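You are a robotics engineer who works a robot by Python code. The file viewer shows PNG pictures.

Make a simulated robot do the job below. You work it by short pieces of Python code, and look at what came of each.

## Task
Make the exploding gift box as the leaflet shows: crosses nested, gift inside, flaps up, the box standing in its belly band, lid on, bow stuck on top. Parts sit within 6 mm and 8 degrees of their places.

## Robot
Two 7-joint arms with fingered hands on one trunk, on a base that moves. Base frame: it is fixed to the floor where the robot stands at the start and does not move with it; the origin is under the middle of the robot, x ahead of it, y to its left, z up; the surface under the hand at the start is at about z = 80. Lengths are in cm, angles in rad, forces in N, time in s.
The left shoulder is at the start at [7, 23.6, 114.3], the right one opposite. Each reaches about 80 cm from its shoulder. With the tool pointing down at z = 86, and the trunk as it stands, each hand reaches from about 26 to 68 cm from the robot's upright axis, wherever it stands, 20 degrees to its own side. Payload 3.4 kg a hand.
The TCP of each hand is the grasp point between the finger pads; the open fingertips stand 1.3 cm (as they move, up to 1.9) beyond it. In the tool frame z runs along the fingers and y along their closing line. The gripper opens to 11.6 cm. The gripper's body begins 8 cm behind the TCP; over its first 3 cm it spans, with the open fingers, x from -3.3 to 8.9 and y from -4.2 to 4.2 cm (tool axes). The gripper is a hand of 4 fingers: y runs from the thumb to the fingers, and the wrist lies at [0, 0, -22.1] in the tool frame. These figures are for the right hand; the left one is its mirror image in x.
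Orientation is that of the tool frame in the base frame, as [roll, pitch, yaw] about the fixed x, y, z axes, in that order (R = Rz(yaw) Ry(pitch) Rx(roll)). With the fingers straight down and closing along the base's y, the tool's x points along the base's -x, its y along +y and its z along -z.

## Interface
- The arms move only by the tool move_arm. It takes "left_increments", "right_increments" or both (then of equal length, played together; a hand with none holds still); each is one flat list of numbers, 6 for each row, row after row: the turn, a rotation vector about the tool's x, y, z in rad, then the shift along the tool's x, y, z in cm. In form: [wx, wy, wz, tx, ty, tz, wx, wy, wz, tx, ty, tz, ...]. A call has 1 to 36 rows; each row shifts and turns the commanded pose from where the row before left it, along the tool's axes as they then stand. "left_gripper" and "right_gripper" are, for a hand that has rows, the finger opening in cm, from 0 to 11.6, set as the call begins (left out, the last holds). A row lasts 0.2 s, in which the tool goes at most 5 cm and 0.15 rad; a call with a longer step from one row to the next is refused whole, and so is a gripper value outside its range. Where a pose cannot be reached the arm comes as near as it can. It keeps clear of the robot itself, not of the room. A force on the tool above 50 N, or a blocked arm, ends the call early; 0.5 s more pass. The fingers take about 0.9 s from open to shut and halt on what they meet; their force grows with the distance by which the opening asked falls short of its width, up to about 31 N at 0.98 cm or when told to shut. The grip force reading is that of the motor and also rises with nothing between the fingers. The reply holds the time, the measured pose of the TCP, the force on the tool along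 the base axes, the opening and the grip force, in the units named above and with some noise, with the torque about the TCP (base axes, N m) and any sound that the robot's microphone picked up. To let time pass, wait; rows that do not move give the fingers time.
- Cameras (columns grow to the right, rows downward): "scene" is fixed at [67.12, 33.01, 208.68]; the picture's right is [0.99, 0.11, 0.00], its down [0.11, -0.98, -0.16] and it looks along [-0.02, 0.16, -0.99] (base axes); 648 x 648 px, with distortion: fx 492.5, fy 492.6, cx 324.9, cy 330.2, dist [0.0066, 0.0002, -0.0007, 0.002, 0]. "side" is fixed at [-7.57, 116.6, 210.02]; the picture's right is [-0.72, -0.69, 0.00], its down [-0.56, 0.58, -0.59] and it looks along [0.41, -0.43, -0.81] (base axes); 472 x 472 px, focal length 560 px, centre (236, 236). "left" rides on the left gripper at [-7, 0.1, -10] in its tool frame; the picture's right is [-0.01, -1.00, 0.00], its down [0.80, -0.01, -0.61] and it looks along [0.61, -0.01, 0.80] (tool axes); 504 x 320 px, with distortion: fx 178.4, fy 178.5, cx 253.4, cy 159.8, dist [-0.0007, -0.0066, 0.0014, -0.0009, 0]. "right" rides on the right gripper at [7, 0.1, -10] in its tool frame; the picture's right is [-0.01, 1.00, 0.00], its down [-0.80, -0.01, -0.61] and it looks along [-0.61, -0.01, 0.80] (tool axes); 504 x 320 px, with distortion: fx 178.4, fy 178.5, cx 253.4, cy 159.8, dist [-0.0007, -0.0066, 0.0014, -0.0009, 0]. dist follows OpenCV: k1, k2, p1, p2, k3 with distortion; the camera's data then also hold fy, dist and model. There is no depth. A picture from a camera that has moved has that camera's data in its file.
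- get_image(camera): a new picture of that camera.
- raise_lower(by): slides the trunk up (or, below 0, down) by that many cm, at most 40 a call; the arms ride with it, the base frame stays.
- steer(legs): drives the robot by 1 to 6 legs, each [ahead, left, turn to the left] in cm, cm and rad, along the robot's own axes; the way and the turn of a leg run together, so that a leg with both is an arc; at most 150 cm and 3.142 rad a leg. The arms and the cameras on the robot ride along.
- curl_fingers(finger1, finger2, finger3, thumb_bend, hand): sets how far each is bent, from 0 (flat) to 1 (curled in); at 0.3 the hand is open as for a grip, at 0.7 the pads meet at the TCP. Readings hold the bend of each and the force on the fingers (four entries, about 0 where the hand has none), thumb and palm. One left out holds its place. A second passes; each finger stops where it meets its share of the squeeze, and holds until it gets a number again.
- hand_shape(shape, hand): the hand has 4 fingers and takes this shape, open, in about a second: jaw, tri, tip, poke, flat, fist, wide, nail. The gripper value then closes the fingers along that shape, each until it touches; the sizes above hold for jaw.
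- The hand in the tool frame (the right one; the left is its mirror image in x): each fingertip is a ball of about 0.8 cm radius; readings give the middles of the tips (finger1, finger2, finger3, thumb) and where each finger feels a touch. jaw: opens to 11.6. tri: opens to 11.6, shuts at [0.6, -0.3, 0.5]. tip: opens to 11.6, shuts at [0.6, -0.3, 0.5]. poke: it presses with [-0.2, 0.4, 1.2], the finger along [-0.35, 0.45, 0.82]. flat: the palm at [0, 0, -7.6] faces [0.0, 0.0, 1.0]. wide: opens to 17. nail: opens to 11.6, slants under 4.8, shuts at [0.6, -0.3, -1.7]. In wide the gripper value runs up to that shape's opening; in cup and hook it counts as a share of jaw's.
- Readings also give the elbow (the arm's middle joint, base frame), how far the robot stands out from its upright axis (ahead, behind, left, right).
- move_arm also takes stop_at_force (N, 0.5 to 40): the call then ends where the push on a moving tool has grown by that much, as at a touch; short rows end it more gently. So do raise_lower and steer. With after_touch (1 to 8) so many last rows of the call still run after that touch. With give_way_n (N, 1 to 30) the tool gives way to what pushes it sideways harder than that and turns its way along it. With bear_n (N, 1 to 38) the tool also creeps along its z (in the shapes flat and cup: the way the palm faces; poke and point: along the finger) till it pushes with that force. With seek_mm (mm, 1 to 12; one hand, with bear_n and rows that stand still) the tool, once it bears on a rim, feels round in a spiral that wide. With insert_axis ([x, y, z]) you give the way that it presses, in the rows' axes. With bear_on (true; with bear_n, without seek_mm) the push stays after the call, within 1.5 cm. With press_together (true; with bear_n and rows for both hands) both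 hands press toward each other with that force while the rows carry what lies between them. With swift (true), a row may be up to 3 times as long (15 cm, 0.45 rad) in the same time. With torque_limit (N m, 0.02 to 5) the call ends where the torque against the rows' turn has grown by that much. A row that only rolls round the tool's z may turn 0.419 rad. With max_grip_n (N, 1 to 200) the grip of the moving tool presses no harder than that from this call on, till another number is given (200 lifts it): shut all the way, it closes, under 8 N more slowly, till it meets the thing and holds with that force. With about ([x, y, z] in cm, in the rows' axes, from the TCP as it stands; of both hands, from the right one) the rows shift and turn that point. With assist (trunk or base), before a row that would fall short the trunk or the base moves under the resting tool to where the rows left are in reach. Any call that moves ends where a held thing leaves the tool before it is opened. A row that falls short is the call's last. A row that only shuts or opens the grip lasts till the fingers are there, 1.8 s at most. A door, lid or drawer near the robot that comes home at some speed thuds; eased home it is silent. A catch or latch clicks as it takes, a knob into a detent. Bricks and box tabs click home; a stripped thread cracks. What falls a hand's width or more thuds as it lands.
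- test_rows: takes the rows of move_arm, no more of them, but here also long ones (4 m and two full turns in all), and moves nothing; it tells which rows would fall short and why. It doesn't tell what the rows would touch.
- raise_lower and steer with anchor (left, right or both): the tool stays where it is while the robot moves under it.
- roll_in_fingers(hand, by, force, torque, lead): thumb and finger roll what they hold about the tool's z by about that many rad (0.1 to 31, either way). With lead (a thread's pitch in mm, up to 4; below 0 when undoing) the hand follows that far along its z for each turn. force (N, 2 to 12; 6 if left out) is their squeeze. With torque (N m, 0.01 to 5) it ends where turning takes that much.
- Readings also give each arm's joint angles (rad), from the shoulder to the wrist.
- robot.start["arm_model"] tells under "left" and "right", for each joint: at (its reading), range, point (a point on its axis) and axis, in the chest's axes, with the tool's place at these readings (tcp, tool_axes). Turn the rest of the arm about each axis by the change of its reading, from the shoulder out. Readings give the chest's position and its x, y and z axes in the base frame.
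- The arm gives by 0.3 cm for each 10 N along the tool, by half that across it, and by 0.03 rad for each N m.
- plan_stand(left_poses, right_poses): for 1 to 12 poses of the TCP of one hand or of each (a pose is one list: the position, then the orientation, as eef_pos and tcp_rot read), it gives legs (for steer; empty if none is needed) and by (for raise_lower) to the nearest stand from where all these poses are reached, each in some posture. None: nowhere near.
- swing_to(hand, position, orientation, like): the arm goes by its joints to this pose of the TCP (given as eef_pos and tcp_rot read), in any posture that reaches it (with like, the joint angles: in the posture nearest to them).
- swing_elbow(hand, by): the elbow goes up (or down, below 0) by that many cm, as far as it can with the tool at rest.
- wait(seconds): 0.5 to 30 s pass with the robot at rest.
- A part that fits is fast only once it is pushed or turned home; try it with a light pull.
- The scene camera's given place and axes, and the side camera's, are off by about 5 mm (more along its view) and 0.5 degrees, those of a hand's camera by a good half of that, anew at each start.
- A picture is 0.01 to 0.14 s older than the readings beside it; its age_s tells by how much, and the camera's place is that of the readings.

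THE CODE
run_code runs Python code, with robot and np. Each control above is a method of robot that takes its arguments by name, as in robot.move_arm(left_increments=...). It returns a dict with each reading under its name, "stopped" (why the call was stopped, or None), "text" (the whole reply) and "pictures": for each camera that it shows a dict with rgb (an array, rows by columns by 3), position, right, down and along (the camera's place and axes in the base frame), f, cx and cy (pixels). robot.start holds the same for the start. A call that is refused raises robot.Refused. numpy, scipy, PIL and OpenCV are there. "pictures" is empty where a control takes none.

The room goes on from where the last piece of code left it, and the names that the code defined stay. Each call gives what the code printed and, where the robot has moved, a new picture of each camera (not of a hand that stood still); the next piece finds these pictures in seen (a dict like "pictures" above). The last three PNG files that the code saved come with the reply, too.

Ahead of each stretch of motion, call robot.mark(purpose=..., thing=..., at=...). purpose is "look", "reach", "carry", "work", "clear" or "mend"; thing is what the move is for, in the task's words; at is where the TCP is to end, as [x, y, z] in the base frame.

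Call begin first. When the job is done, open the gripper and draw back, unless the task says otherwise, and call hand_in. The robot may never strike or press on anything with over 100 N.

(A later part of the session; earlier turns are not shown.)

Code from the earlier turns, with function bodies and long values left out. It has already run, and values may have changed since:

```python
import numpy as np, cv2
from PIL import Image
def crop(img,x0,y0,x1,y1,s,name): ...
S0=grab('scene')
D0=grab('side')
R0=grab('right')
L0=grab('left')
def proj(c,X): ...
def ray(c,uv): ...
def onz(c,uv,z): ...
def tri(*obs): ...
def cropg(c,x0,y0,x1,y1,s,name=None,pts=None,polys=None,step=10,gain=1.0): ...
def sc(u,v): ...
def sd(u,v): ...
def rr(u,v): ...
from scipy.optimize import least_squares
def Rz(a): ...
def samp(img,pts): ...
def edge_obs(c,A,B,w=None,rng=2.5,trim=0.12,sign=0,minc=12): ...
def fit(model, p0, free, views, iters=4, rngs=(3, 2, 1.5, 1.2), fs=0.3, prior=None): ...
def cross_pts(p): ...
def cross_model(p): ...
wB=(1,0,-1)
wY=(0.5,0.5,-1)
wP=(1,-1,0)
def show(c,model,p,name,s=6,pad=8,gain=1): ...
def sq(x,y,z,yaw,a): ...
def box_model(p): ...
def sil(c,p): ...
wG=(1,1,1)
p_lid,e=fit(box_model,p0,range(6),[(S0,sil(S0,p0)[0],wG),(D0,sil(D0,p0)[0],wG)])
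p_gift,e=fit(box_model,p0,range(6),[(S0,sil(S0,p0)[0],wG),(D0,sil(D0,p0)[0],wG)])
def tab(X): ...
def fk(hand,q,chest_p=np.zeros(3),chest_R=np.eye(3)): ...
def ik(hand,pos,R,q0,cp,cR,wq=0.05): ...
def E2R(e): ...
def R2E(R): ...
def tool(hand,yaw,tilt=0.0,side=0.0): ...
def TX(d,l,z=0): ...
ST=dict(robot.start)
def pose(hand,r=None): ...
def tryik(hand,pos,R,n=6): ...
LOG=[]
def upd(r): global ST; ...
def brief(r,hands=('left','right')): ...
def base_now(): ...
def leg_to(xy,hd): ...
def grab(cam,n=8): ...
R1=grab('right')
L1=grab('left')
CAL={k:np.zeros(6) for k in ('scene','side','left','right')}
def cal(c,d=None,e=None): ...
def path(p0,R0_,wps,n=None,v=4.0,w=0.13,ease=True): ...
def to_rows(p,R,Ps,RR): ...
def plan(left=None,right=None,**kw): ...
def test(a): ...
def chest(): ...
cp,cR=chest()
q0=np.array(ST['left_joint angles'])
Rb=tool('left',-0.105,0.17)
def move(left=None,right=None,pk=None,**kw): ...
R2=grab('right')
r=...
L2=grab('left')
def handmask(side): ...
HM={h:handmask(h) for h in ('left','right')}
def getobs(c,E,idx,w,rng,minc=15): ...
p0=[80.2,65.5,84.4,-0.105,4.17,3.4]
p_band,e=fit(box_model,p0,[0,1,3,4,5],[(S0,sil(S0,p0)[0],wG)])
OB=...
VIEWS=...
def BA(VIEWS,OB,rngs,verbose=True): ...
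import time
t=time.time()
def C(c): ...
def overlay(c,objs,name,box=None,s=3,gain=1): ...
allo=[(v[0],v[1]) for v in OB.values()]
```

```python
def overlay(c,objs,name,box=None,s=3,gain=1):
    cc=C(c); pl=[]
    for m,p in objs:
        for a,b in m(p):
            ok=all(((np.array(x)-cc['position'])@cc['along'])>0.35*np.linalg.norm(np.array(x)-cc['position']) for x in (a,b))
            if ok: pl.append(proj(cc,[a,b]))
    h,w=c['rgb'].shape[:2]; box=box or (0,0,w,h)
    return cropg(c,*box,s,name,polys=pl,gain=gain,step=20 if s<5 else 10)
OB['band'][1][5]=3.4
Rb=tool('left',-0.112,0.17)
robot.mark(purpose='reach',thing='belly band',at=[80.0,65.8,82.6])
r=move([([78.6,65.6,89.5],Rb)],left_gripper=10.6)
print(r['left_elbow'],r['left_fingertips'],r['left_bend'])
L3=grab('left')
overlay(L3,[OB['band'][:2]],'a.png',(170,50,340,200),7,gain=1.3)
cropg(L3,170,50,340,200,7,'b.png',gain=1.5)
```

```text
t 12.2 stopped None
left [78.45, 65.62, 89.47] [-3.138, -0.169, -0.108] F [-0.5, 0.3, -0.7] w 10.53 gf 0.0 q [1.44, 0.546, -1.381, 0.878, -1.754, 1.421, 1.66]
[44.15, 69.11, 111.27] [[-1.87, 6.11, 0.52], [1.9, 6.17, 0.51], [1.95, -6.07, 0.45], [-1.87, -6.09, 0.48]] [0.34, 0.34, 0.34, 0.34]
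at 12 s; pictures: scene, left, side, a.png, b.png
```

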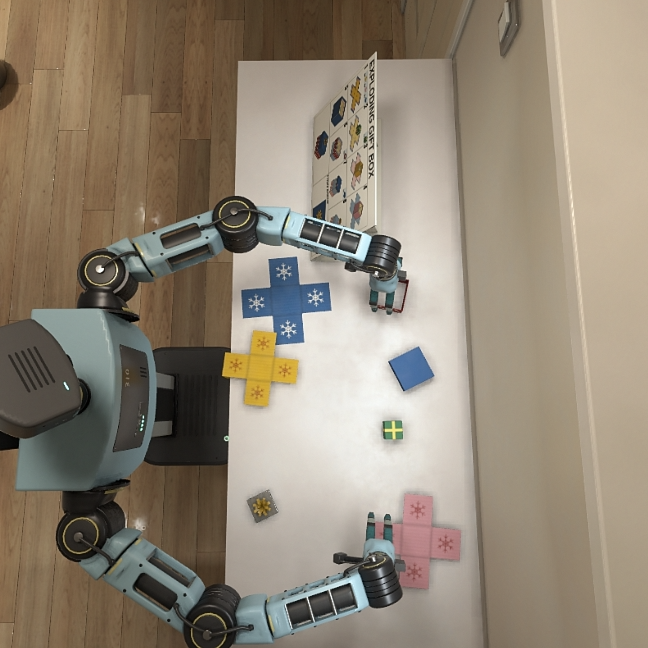

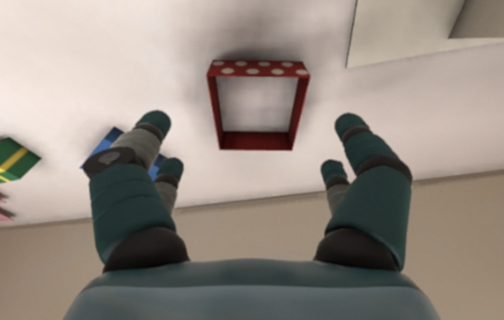

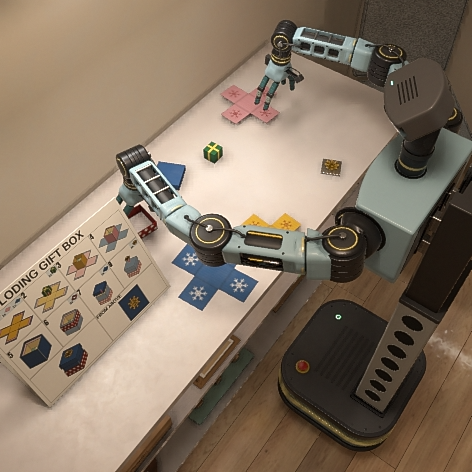

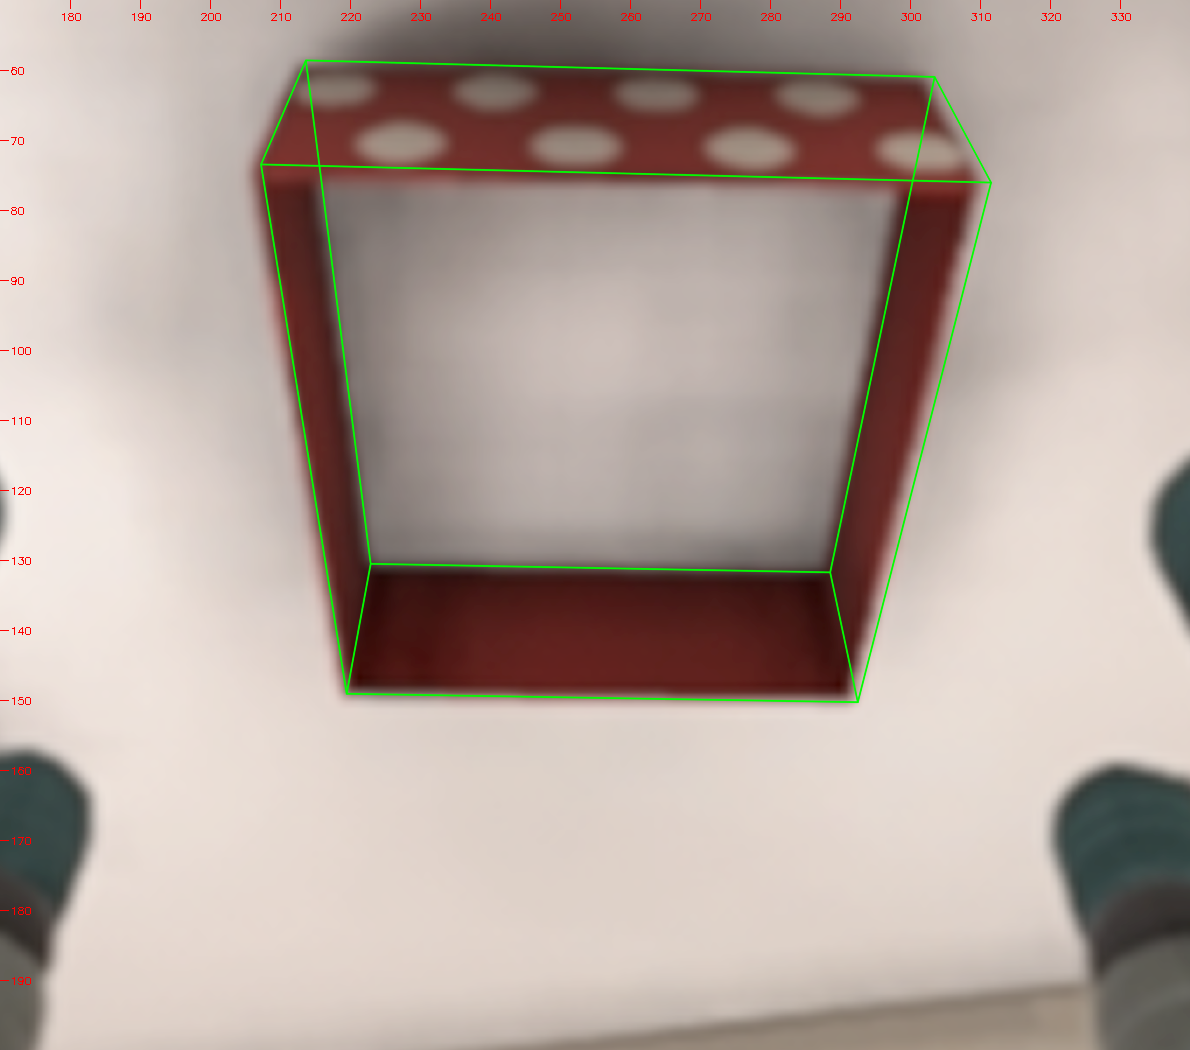

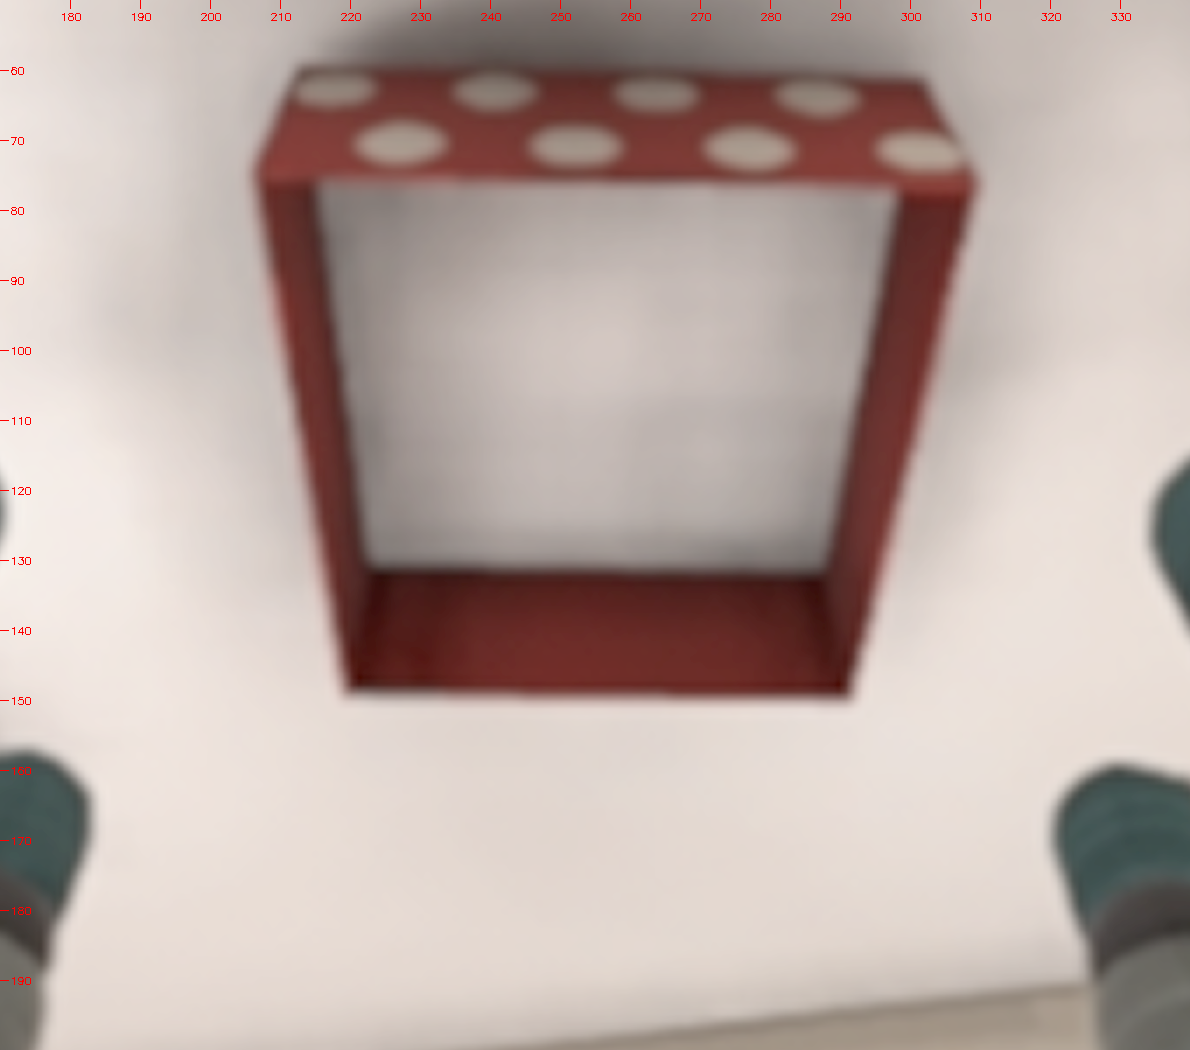

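```python
def ring_model(p):
    x,y,z,yaw,a,h,t=p[:7]; E=[]
    for zz,aa in ((z,a),(z-h,a),(z,a-t),(z-h,a-t)):
        q=sq(x,y,zz,yaw,aa); E+=[(q[i],q[(i+1)%4]) for i in range(4)]
    return E   # 0-3 top outer,4-7 bottom outer,8-11 top inner,12-15 bottom inner ; side k: normal yaw+k*90
def ring_idx(c,p):
    idx,vis=sil(c,p); return [i for i in idx if i<8]+[(8+k if vis[k] else 12+k) for k in range(4)]
p0=np.r_[OB['band'][1],0.12]; wR=(0,1,0)
for zt in (80.0,80.2):
    pb,e=fit(ring_model,p0,range(7),[(C(L3),ring_idx(L3,p0),wR)],prior=lambda p:[(p[2]-p[5]-zt)*100]); print(pb,e,'inner',2*(pb[4]-pb[6]))
pb2,e=fit(ring_model,pb,range(7),[(C(L3),ring_idx(L3,p0),wR),(C(L2),ring_idx(L2,p0),wR)]); print(pb2,e)
pb3,e=fit(ring_model,pb,[0,1,3,4,6],[(C(S0),ring_idx(S0,p0),wR)],rngs=(1,0.8,0.6)); print(pb3,e)
overlay(L3,[(ring_model,pb)],'a.png',(190,50,320,160),9,gain=1.5)
```

```text
[80.121 65.73  83.425 -0.109  4.219  3.425  0.044] (233, 0.069) inner 8.349529147274332
[80.009 65.737 83.587 -0.109  4.173  3.387  0.044] (233, 0.069) inner 8.258325150170139
[79.82  65.754 83.842 -0.109  4.107  3.315  0.054] (441, 0.112)
[80.086 65.849 83.587 -0.106  4.208  3.387  0.12 ] (171, 0.12)
at 12 s; pictures: a.png
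```

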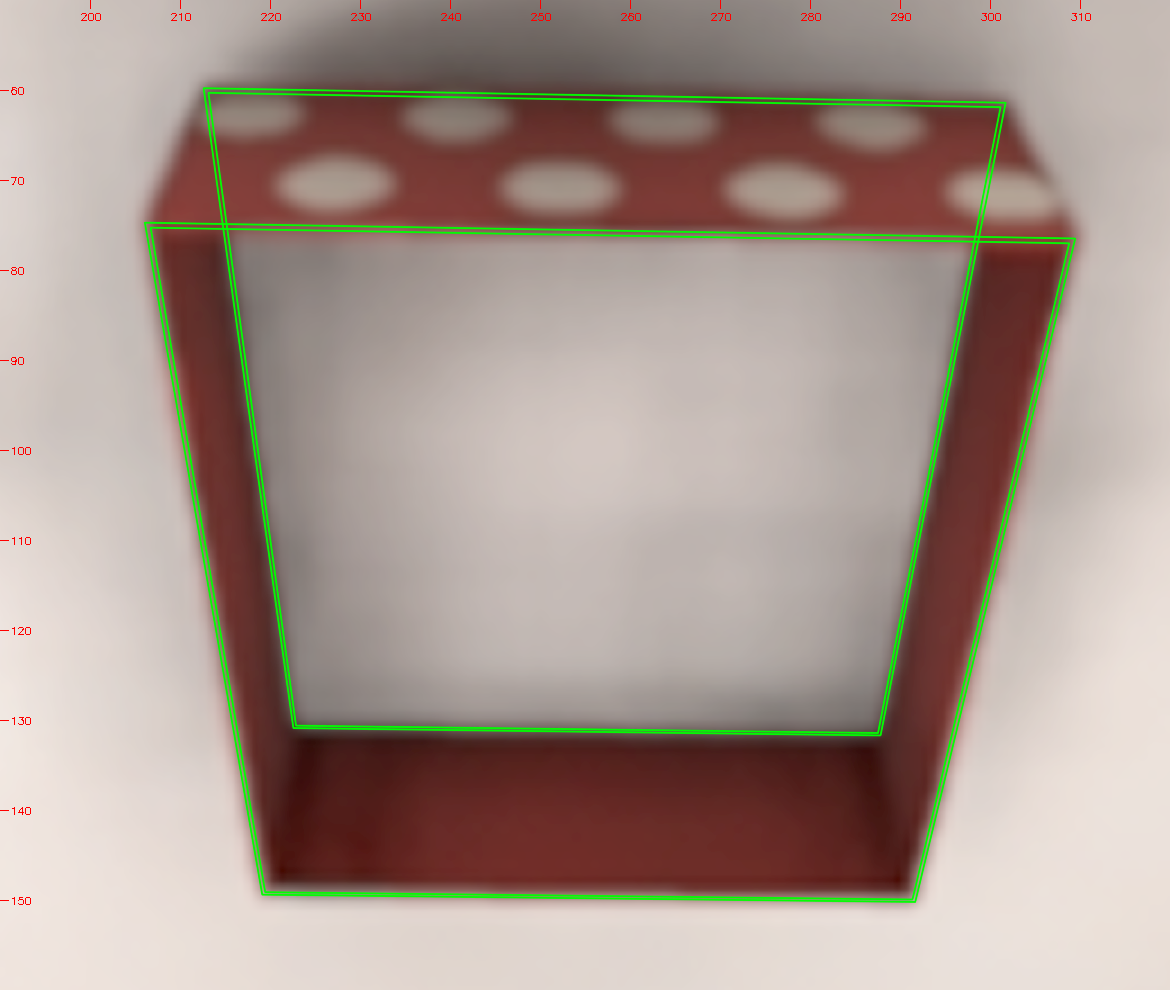

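```python
def still(hand,n=1,**kw):
    r=upd(robot.move_arm(**{hand+'_increments':[0.0]*(6*n)},**kw)); brief(r,[hand]); return r
def tips(hand,r=None):
    r=r or ST; p,R=pose(hand,r); return p+np.array(r[hand+'_fingertips'])@R.T
Rb=tool('left',-0.109,0.17)
r=move([([79.95,65.78,82.5],Rb)],pk=dict(v=2.5))
print(r['left_elbow'],tips('left'))
r=still('left',1,left_gripper=0.0,max_grip_n=6)
print(r['left_finger forces'],r['left_fingertips'],r['left_bend'],tips('left'))
print(r['text'][:300])
```

```text
t 14.3 stopped None
left [79.98, 65.56, 82.67] [3.141, -0.17, -0.108] F [0.7, 0.1, -0.2] w 10.53 gf 0.1 q [1.351, 0.389, -1.389, 0.581, -1.756, 1.281, 1.524]
[45.54, 64.97, 109.15] [[77.576 59.675 81.845]
 [81.262 59.215 82.492]
 [82.621 71.379 82.553]
 [78.885 71.804 81.877]]
t 15.9 stopped None
left [80.02, 65.53, 82.66] [3.137, -0.169, -0.107] F [-0.8, -0.9, -0.1] w 7.62 gf 0.0 q [1.351, 0.386, -1.388, 0.574, -1.752, 1.281, 1.518]
[0.4, 0.0, 0.0, 0.0, 0.5, 0.0] [[-1.89, 4.85, 0.37], [1.91, 4.0, 0.46], [1.97, -4.07, 0.5], [-1.89, -4.88, 0.5]] [0.41, 0.48, 0.48, 0.42] [[77.708 60.899 81.999]
 [81.538 61.342 82.546]
 [82.472 69.358 82.48 ]
 [78.776 70.569 81.827]]
clock: 15.9
left_eef_pos: [80.02, 65.53, 82.66]
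left_tcp_rot: [3.137, -0.169, -0.107]
left_force: [-0.8, -0.9, -0.1]
left_mean force: [0.06, -0.2, -0.12]
left_torque: [0.01, -0.04, 0.01]
left_grip_width: 7.62
left_gripper_force: 0.0
left_shape: jaw
left_bend: [0.41, 0.48, 0.48, 0.42]
left_finger for
at 16 s; pictures: scene, left, side
```

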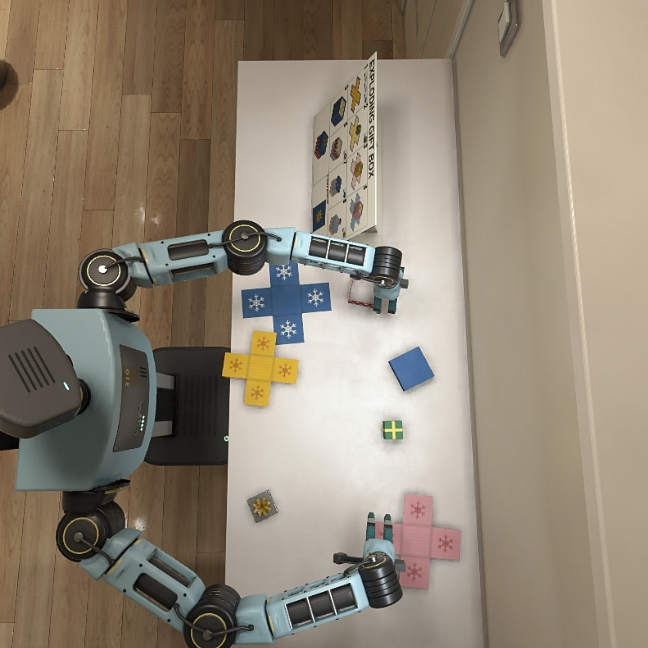

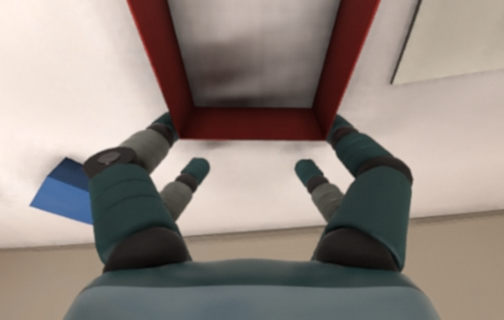

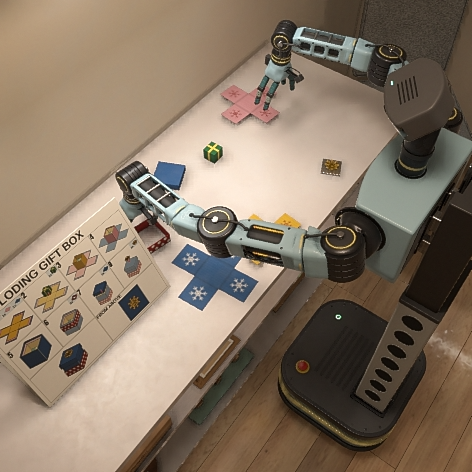

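```python
print(LOG[-1]['text']); 
A=LOG[-2]['pictures'];print(A.keys())
Image.fromarray(cv2.resize(A['left']['rgb'],None,fx=2,fy=2)).save('a.png')
L4=grab('left');S1=grab('scene');D1=grab('side')
o1=cropg(S1,330,240,430,330,7);o2=cropg(D1,105,170,195,260,7)
Image.fromarray(np.hstack([o1,o2])).save('b.png')
cropg(L4,60,0,440,240,3,'c.png',gain=1.4,step=20)
```

```text
clock: 15.9
left_eef_pos: [80.02, 65.53, 82.66]
left_tcp_rot: [3.137, -0.169, -0.107]
left_force: [-0.8, -0.9, -0.1]
left_mean force: [0.06, -0.2, -0.12]
left_torque: [0.01, -0.04, 0.01]
left_grip_width: 7.62
left_gripper_force: 0.0
left_shape: jaw
left_bend: [0.41, 0.48, 0.48, 0.42]
left_finger forces: [0.4, 0.0, 0.0, 0.0, 0.5, 0.0]
left_fingertips: [[-1.89, 4.85, 0.37], [1.91, 4.0, 0.46], [1.97, -4.07, 0.5], [-1.89, -4.88, 0.5]]
left_touch: [[-1.87, 4.28, 0.43], -, -, [-1.91, -4.19, 0.51]]
left_joint angles: [1.351, 0.386, -1.388, 0.574, -1.752, 1.281, 1.518]
left_elbow: [45.54, 64.97, 109.15]
right_eef_pos: [81.87, 4.63, 91.08]
right_tcp_rot: [3.136, 0.079, -3.117]
right_force: [-0.1, 0.7, 0.3]
right_mean force: [-0.18, 0.14, 0.07]
right_torque: [-0.02, 0.02, 0.03]
right_grip_width: 11.6
right_gripper_force: 0.0
right_shape: jaw
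right_bend: [0.3, 0.3, 0.3, 0.3]
right_finger forces: [0.1, 0.0, 0.1, 0.1, 0.0, 0.1]
right_fingertips: [[1.89, 6.59, 0.53], [-1.88, 6.59, 0.53], [-1.87, -6.59, 0.38], [1.89, -6.58, 0.41]]
right_joint angles: [1.501, 0.716, -1.459, 1.025, -1.677, 1.522, 1.974]
right_elbow: [50.89, -5.62, 112.86]
left joints allow a turn about the tool's z of: [4.538, -1.396]
trunk travel left (down, up): [-65.0, 29.0]
robot x, y, heading: [16.93, 30.14, 0.124]
stands out: [70.8, 26.3, 37.3, 45.7]
chest position: [17.35, 29.97, 113.98]
chest axes: [[0.9925, 0.1218, -0.0038], [-0.1218, 0.9926, 0.0003], [0.0038, 0.0002, 1.0]]
dict_keys([])
Traceback (most recent call last):
  File "code17", line 4, in <module>
    Image.fromarray(cv2.resize(A['left']['rgb'],None,fx=2,fy=2)).save('a.png')
                               ~^^^^^^^^
KeyError: 'left'
at 16 s; pictures: none, as the robot has not moved
```

```python
print([list(x['pictures'].keys()) for x in LOG])
print(LOG[-2]['text'][:900])
L4=grab('left');S1=grab('scene');D1=grab('side')
o1=cropg(S1,330,240,430,330,7);o2=cropg(D1,105,170,195,260,7)
Image.fromarray(np.hstack([o1,o2])).save('b.png')
cropg(L4,60,0,440,240,3,'c.png',gain=1.4,step=20)
print(onz(C(L4),[[179,139],[327,141]],83.55),onz(C(L4),[[194,106],[313,108]],80.15))
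```

```text
[[], [], [], [], [], []]
clock: 14.3
left_eef_pos: [79.98, 65.56, 82.67]
left_tcp_rot: [3.141, -0.17, -0.108]
left_force: [0.7, 0.1, -0.2]
left_torque: [0.01, 0.01, 0.01]
left_grip_width: 10.53
left_gripper_force: 0.1
left_shape: jaw
left_bend: [0.34, 0.34, 0.34, 0.34]
left_finger forces: [0.0, 0.0, 0.1, 0.0, 0.1, 0.0]
left_fingertips: [[-1.87, 6.11, 0.52], [1.9, 6.17, 0.51], [1.95, -6.07, 0.45], [-1.87, -6.09, 0.48]]
left_joint angles: [1.351, 0.389, -1.389, 0.581, -1.756, 1.281, 1.524]
left_elbow: [45.54, 64.97, 109.15]
right_eef_pos: [81.87, 4.64, 91.09]
right_tcp_rot: [3.136, 0.079, -3.117]
right_force: [-0.2, -0.1, 0.6]
right_torque: [-0.01, -0.02, -0.02]
right_grip_width: 11.6
right_gripper_force: 0.0
right_shape: jaw
right_bend: [0.3, 0.3, 0.3, 0.3]
right_finger forces: [0.1, 0.1, 0.0, 0.0, 0.0, 0.0]
right_fingertips: [[1.89, 6.59, 0.53], [-1.88, 6.59, 0.53], [-1.87, -6.59, 0.38], [1.89, -6.58, 0.41]]
rig
[[77.922 61.477 83.55 ]
 [78.842 70.159 83.55 ]] [[77.782 61.616 80.15 ]
 [78.7   70.058 80.15 ]]
at 16 s; pictures: b.png, c.png
```

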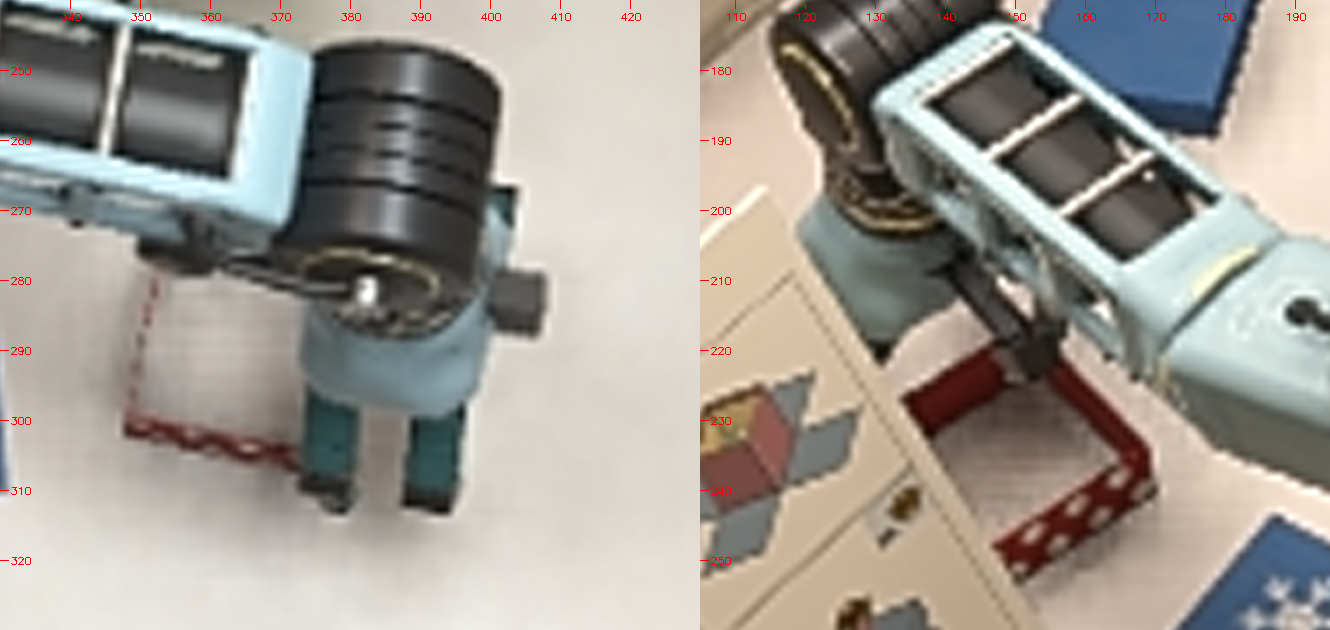

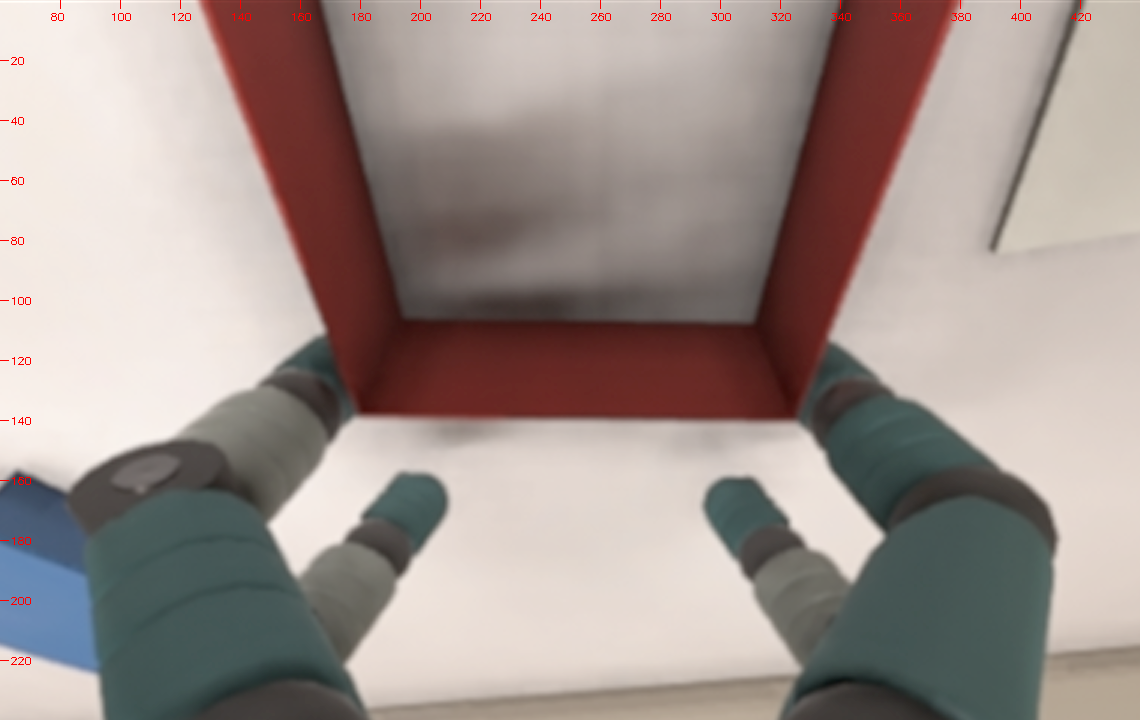

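```python
p0=pb.copy(); p0[:2]=[74.2,66.27]
pb4,e=fit(ring_model,p0,[0,1,3],[(C(L4),[0,1,3,12,13,15],wR)],rngs=(5,3,2)); print(pb4,e)
robot.mark(purpose='mend',thing='belly band',at=[float(pb4[0]),float(pb4[1]),82.4])
r=still('left',1,left_gripper=10.2); print(r['left_fingertips'])
Rb=tool('left',float(pb4[3]),0.0)
r=move([([pb4[0],pb4[1],82.4],Rb)],pk=dict(v=2.5,w=0.08))
print(r['left_elbow'],tips('left'))
L5=grab('left')
pb5,e=fit(ring_model,pb4,[0,1,3],[(C(L5),ring_idx(L5,pb4),wR)],rngs=(5,3,2)); print(pb5,e)
overlay(L5,[(ring_model,pb5)],'a.png',(60,0,440,240),3,gain=1.4)
```

```text
[74.161 66.191 83.587 -0.098  4.173  3.387  0.044] (130, 0.252)
t 16.6 stopped None
left [80.02, 65.52, 82.66] [3.137, -0.169, -0.107] F [-0.3, 0.2, 0.8] w 10.22 gf 0.1 q [1.351, 0.386, -1.388, 0.574, -1.752, 1.281, 1.518]
[[-1.86, 5.92, 0.6], [1.88, 5.77, 0.45], [1.9, -5.88, 0.44], [-1.89, -5.94, 0.5]]
t 18.0 stopped None
left [74.0, 66.42, 82.28] [-3.138, -0.006, -0.103] F [0.4, -0.2, 0.6] w 10.22 gf 0.1 q [1.33, 0.559, -1.421, 0.874, -1.747, 1.447, 1.656]
[43.31, 69.11, 108.64] [[71.545 60.724 81.648]
 [75.278 60.369 81.73 ]
 [76.497 72.075 81.873]
 [72.762 72.501 81.79 ]]
[74.082 66.179 83.587 -0.105  4.173  3.387  0.044] (212, 0.346)
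at 18 s; pictures: scene, left, side, a.png
```

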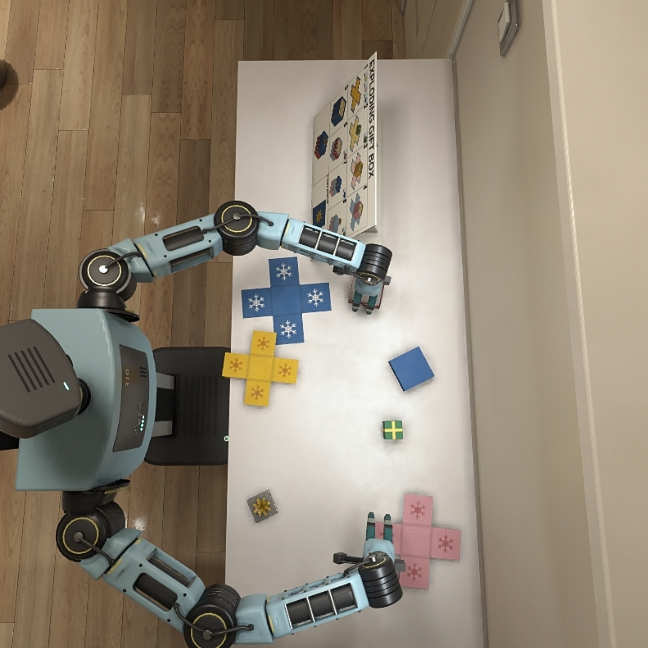

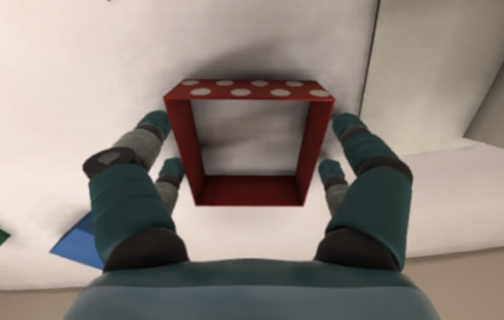

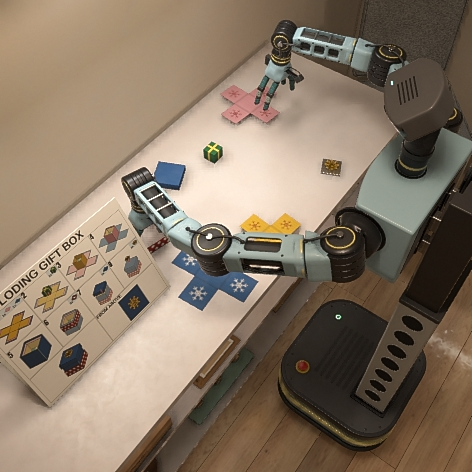

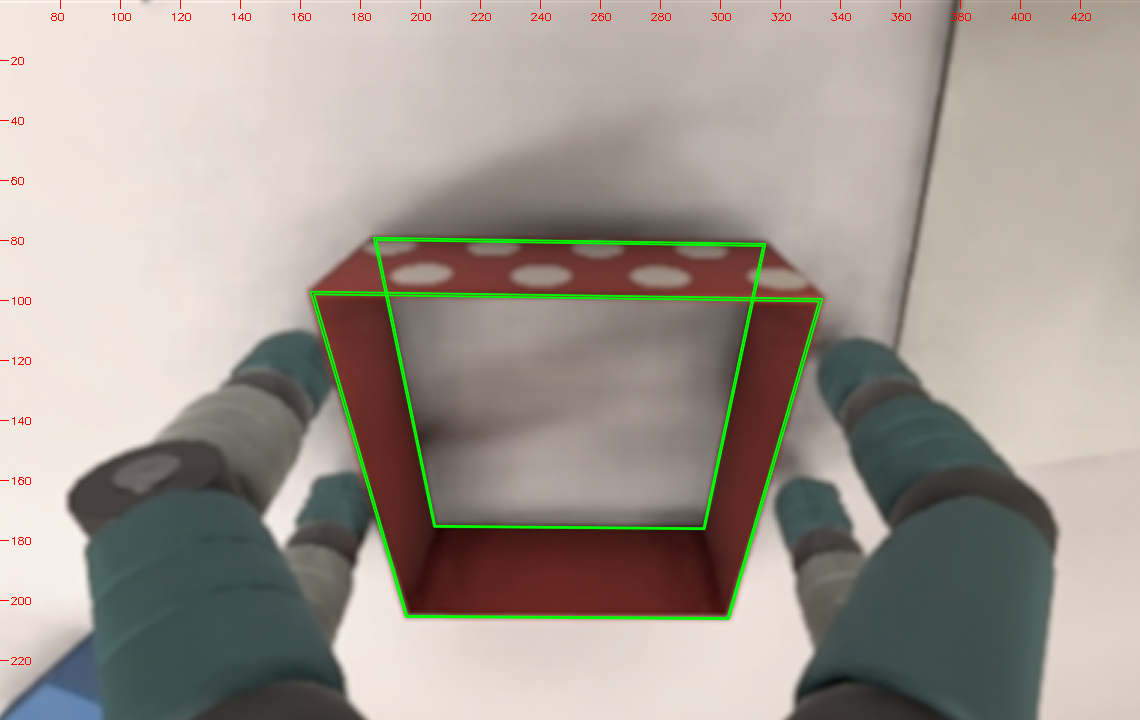

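```python
def fing(r,h='left'): print('  ',r[h+'_finger forces'],r[h+'_fingertips'],r.get(h+'_touch'),r[h+'_bend'])
r=still('left',2,left_gripper=8.15); fing(r)
L6=grab('left',3)
pb6,e=fit(ring_model,pb5,[0,1,2,3],[(C(L6),ring_idx(L6,pb5),wR)],rngs=(6,3,2)); print(pb6,e)
```

```text
t 19.8 stopped None
left [73.97, 66.41, 82.32] [-3.139, -0.004, -0.103] F [0.1, 0.0, -0.9] w 8.14 gf 1.2 q [1.33, 0.559, -1.421, 0.874, -1.745, 1.449, 1.656]
   [1.8, 1.3, 1.5, 0.0, 1.8, 0.0] [[-1.92, 4.94, 0.49], [1.86, 4.93, 0.52], [1.93, -4.85, 0.49], [-1.96, -4.92, 0.5]] [[-1.96, 4.17, 0.51], [1.9, 4.31, 0.44], [1.86, -4.21, 0.39], [-1.89, -4.26, 0.52]] [0.42, 0.42, 0.42, 0.42]
[74.06  66.384 83.631 -0.113  4.173  3.387  0.044] (187, 0.304)
at 20 s; pictures: scene, left, side
```

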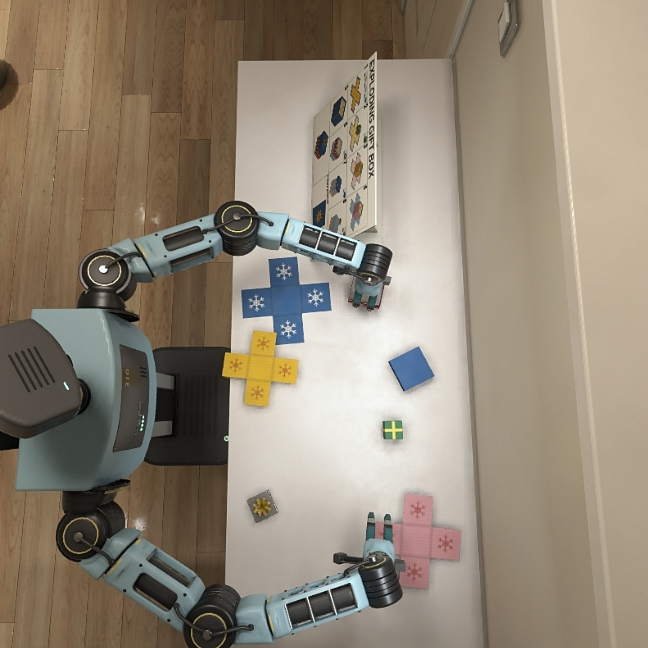

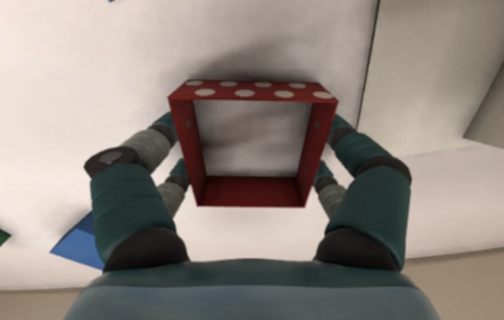

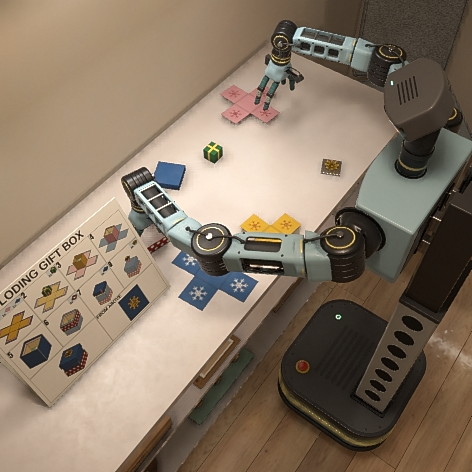

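```python
STN=np.array([67.1,26.7]); YAW=-0.665
Rs=tool('left',YAW+0.01)
robot.mark(purpose='carry',thing='belly band',at=[67.1,26.7,82.3])
wl=[([73,62,85.5],tool('left',-0.15)),([68,33,85.5],Rs),([67.05,26.7,83.3],Rs,2.5)]
test(plan(wl))
r=move(wl); fing(r)
p,R=pose('left')
r=move([([67.05,26.7,82.35],Rs)],pk=dict(v=0.5),stop_at_force=2.0); fing(r)
L7=grab('left',3)
p0=pb6.copy();p0[:2]=STN;p0[3]=YAW
pb7,e=fit(ring_model,p0,[0,1,2,3],[(C(L7),ring_idx(L7,p0),wR)],rngs=(6,3,2)); print(pb7,e)
```

```text
13 rows: every row is in reach
left fingertips at the last pose, as now bent (base frame): [[62.8, 24.0, 82.7], [65.8, 21.7, 82.7], [71.7, 29.4, 82.7], [68.8, 31.8, 82.7]]
t 23.8 stopped None
left [67.13, 26.76, 83.3] [-3.14, 0.005, -0.653] F [-0.5, -0.5, -0.1] w 8.15 gf 2.3 q [1.34, -0.168, -1.515, 0.922, -1.81, 1.511, 1.887]
   [1.7, 1.4, 1.6, 0.0, 1.7, 0.0] [[-1.96, 4.78, 0.53], [1.86, 4.93, 0.52], [1.89, -4.91, 0.52], [-1.96, -4.92, 0.5]] [[-1.8, 4.24, 0.51], [1.88, 4.17, 0.51], [1.76, -4.2, 0.54], [-1.9, -4.18, 0.49]] [0.42, 0.42, 0.42, 0.42]
t 25.0 stopped None
left [67.1, 26.57, 82.27] [-3.14, -0.004, -0.652] F [-0.6, -0.6, -0.2] w 8.11 gf 1.6 q [1.325, -0.161, -1.527, 0.934, -1.822, 1.485, 1.894]
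   [3.1, 2.9, 2.8, 0.0, 3.1, 0.0] [[-1.96, 4.78, 0.53], [1.86, 4.93, 0.52], [1.87, -4.8, 0.48], [-1.95, -4.79, 0.5]] [[-1.88, 4.23, 0.51], [1.97, 4.17, 0.52], [1.84, -4.26, 0.42], [-1.84, -4.14, 0.48]] [0.42, 0.42, 0.42, 0.42]
[67.092 26.664 83.618 -0.662  4.173  3.387  0.044] (203, 0.341)
at 25 s; pictures: scene, left, side
```

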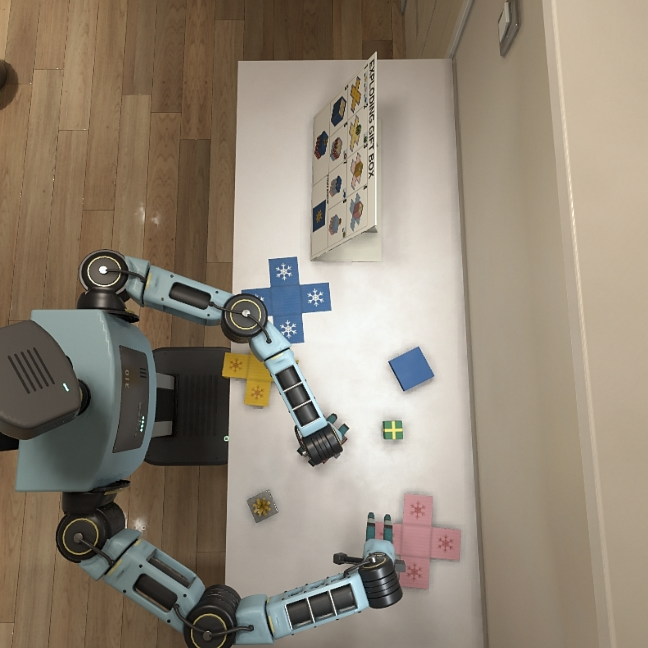

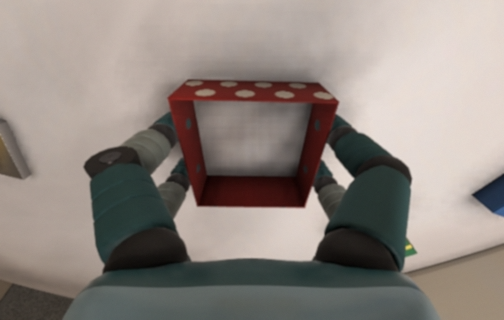

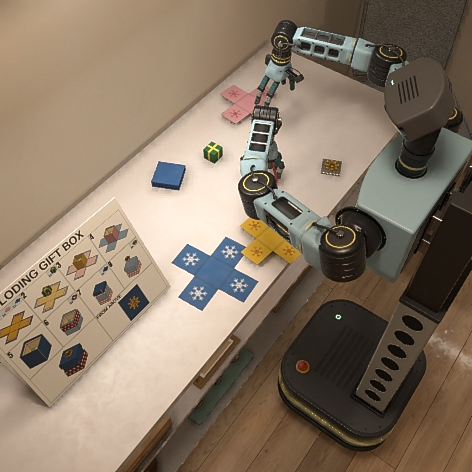

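```python
robot.mark(purpose='clear',thing='belly band',at=[65.5,28,88.5])
r=still('left',1,left_gripper=10.6)
r=move([([67.1,26.6,86],Rs,2.5),([65.5,28,88.5],Rs)])
L8=grab('left')
pb8,e=fit(ring_model,pb7,[0,1,2,3,4],[(C(L8),ring_idx(L8,p0),wR)],rngs=(6,3,2),prior=lambda p:[(p[2]-83.58)*100]); print(pb8,e)
pB=OB['blue'][1]
robot.mark(purpose='reach',thing='blue cross',at=[float(pB[0]),float(pB[1]),81.5])
Rq=tool('left',float(pB[3]))
r=move([([55,55,88],tool('left',0.1)),([pB[0],pB[1],83.2],Rq,3)],left_gripper=4.0); fing(r); print(tips('left'))
L9=grab('left');S2=grab('scene')
pb9,e=fit(ring_model,pb8,[0,1,3,4,6],[(C(S2),ring_idx(S2,p0),wR)],rngs=(1.5,1,0.6)); print(pb9,e)
# table edge
for c in (S0,L1):
    E=lambda p:[(TX(p[0],52,80.15),TX(p[1],85,80.15))]
    print(fit(E,[0,0],[0,1],[(C(c),None,wG)],rngs=(6,3,2)))
overlay(S2,[(ring_model,pb9)],'a.png',(285,410,345,470),12)
```

```text
t 26.2 stopped None
left [67.12, 26.56, 82.22] [-3.14, -0.004, -0.652] F [-0.5, -0.2, 0.3] w 10.61 gf 0.0 q [1.323, -0.161, -1.527, 0.93, -1.822, 1.484, 1.892]
t 27.6 stopped None
left [65.56, 28.11, 88.46] [3.138, -0.002, -0.659] F [0.0, -0.1, -0.2] w 10.61 gf 0.1 q [1.412, -0.04, -1.463, 1.168, -1.761, 1.609, 1.984]
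[67.28  26.567 83.581 -0.664  4.169  3.387  0.044] (237, 0.116)
t 31.0 stopped None
left [53.01, 61.32, 83.51] [-3.141, -0.001, 0.21] F [-0.3, -0.1, 0.6] w 4.05 gf 0.1 q [1.15, 1.216, -1.388, 2.11, -1.805, 1.463, 2.55]
   [0.0, 0.1, 0.1, 0.0, 0.0, 0.0] [[-1.93, 2.88, 0.38], [1.94, 2.83, 0.48], [1.94, -2.76, 0.49], [-1.89, -2.77, 0.5]] None [0.56, 0.56, 0.56, 0.56]
[[51.723 58.101 83.126]
 [55.498 58.957 83.03 ]
 [54.332 64.424 83.024]
 [50.585 63.636 83.01 ]]
[67.333 26.741 83.581 -0.666  4.201  3.387  0.025] (169, 0.19)
(array([-0.15 , -0.243]), (30, 0.057))
(array([-0.303, -0.244]), (30, 0.092))
at 31 s; pictures: scene, left, side, a.png
```

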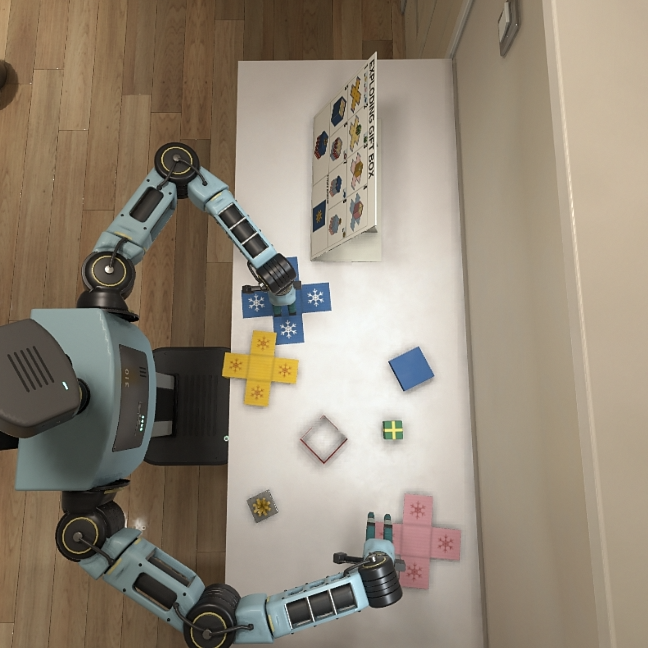

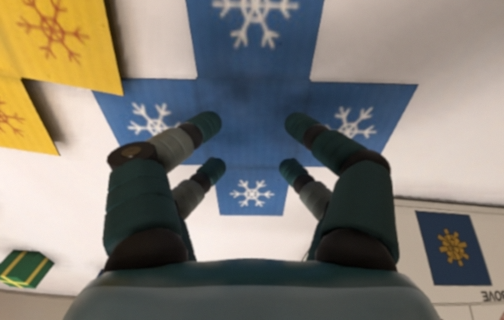

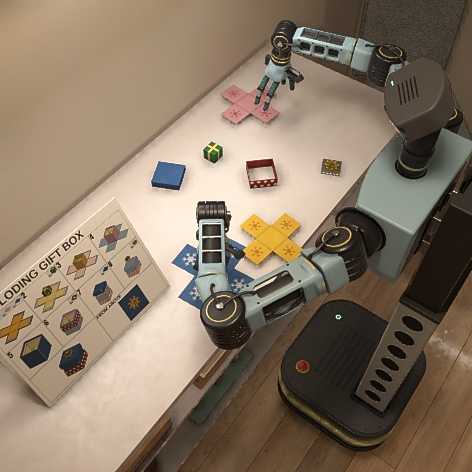

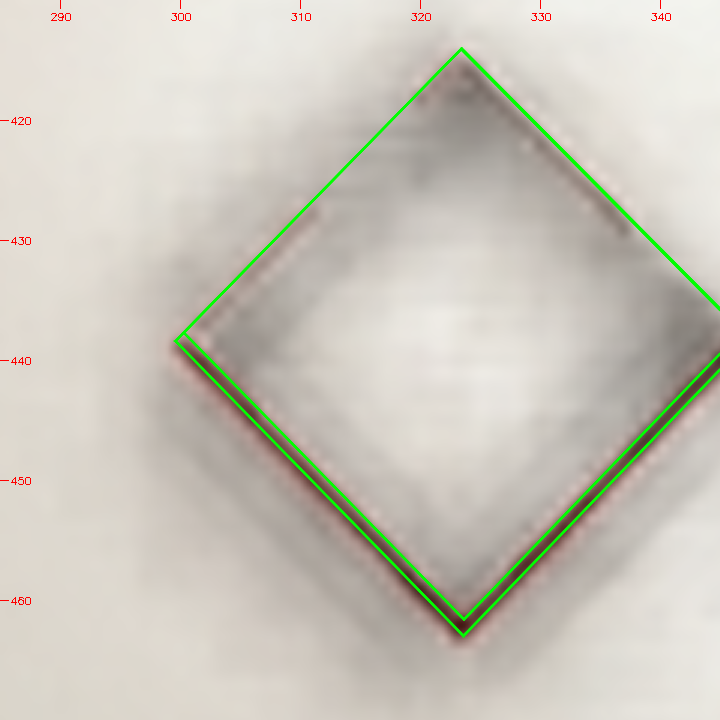

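```python
robot.mark(purpose='work',thing='blue cross',at=[float(x) for x in TX(4.1,65,81.4)])
p,R=pose('left')
r=move([([p[0],p[1],80.9],Rq)],pk=dict(v=0.35,ease=False),stop_at_force=2.0); fing(r); print(tips('left'))
p,R=pose('left')
tgt=TX(4.1,65,p[2])+(p-np.r_[pB[:2],p[2]])
r=move([(tgt,tool('left',0.125))],pk=dict(v=1.2),bear_n=3); fing(r); print(tips('left'))
L10=grab('left');S3=grab('scene');D3=grab('side')
```

```text
t 33.1 stopped stopped in row 8 (left hand): the force on the tool changed by as much as was asked; the commanded pose now lies on the row's line, as far along as the tool got
left [53.22, 61.39, 81.48] [-3.141, 0.001, 0.199] F [-0.2, 0.2, -0.2] w 4.08 gf 0.1 q [1.134, 1.201, -1.435, 2.077, -1.841, 1.41, 2.534]
   [0.0, 0.0, 0.0, 0.0, 0.0, 0.0] [[-1.93, 2.88, 0.38], [1.94, 2.83, 0.48], [1.94, -2.76, 0.49], [-1.89, -2.77, 0.5]] None [0.56, 0.56, 0.56, 0.56]
[[51.897 58.185 81.1  ]
 [55.681 59.    80.996]
 [54.576 64.479 80.99 ]
 [50.819 63.732 80.984]]
t 35.9 stopped None
left [42.55, 65.11, 81.51] [-3.138, -0.001, 0.13] F [2.6, 0.5, 6.8] w 3.89 gf 0.1 q [1.023, 1.627, -1.468, 2.412, -1.899, 1.257, 2.419]
   [0.0, 2.7, 0.0, 0.0, 3.2, 0.0] [[-1.93, 2.88, 0.38], [1.94, 2.83, 0.48], [1.94, -2.76, 0.49], [-1.83, -2.85, 0.51]] [None, [1.85, 3.0, 1.38], None, [-2.08, -2.99, 1.38]] [0.56, 0.56, 0.56, 0.57]
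[[41.01  62.006 81.118]
 [44.841 62.557 81.022]
 [44.116 68.1   81.032]
 [40.366 67.701 81.008]]
at 36 s; pictures: scene, left, side
```

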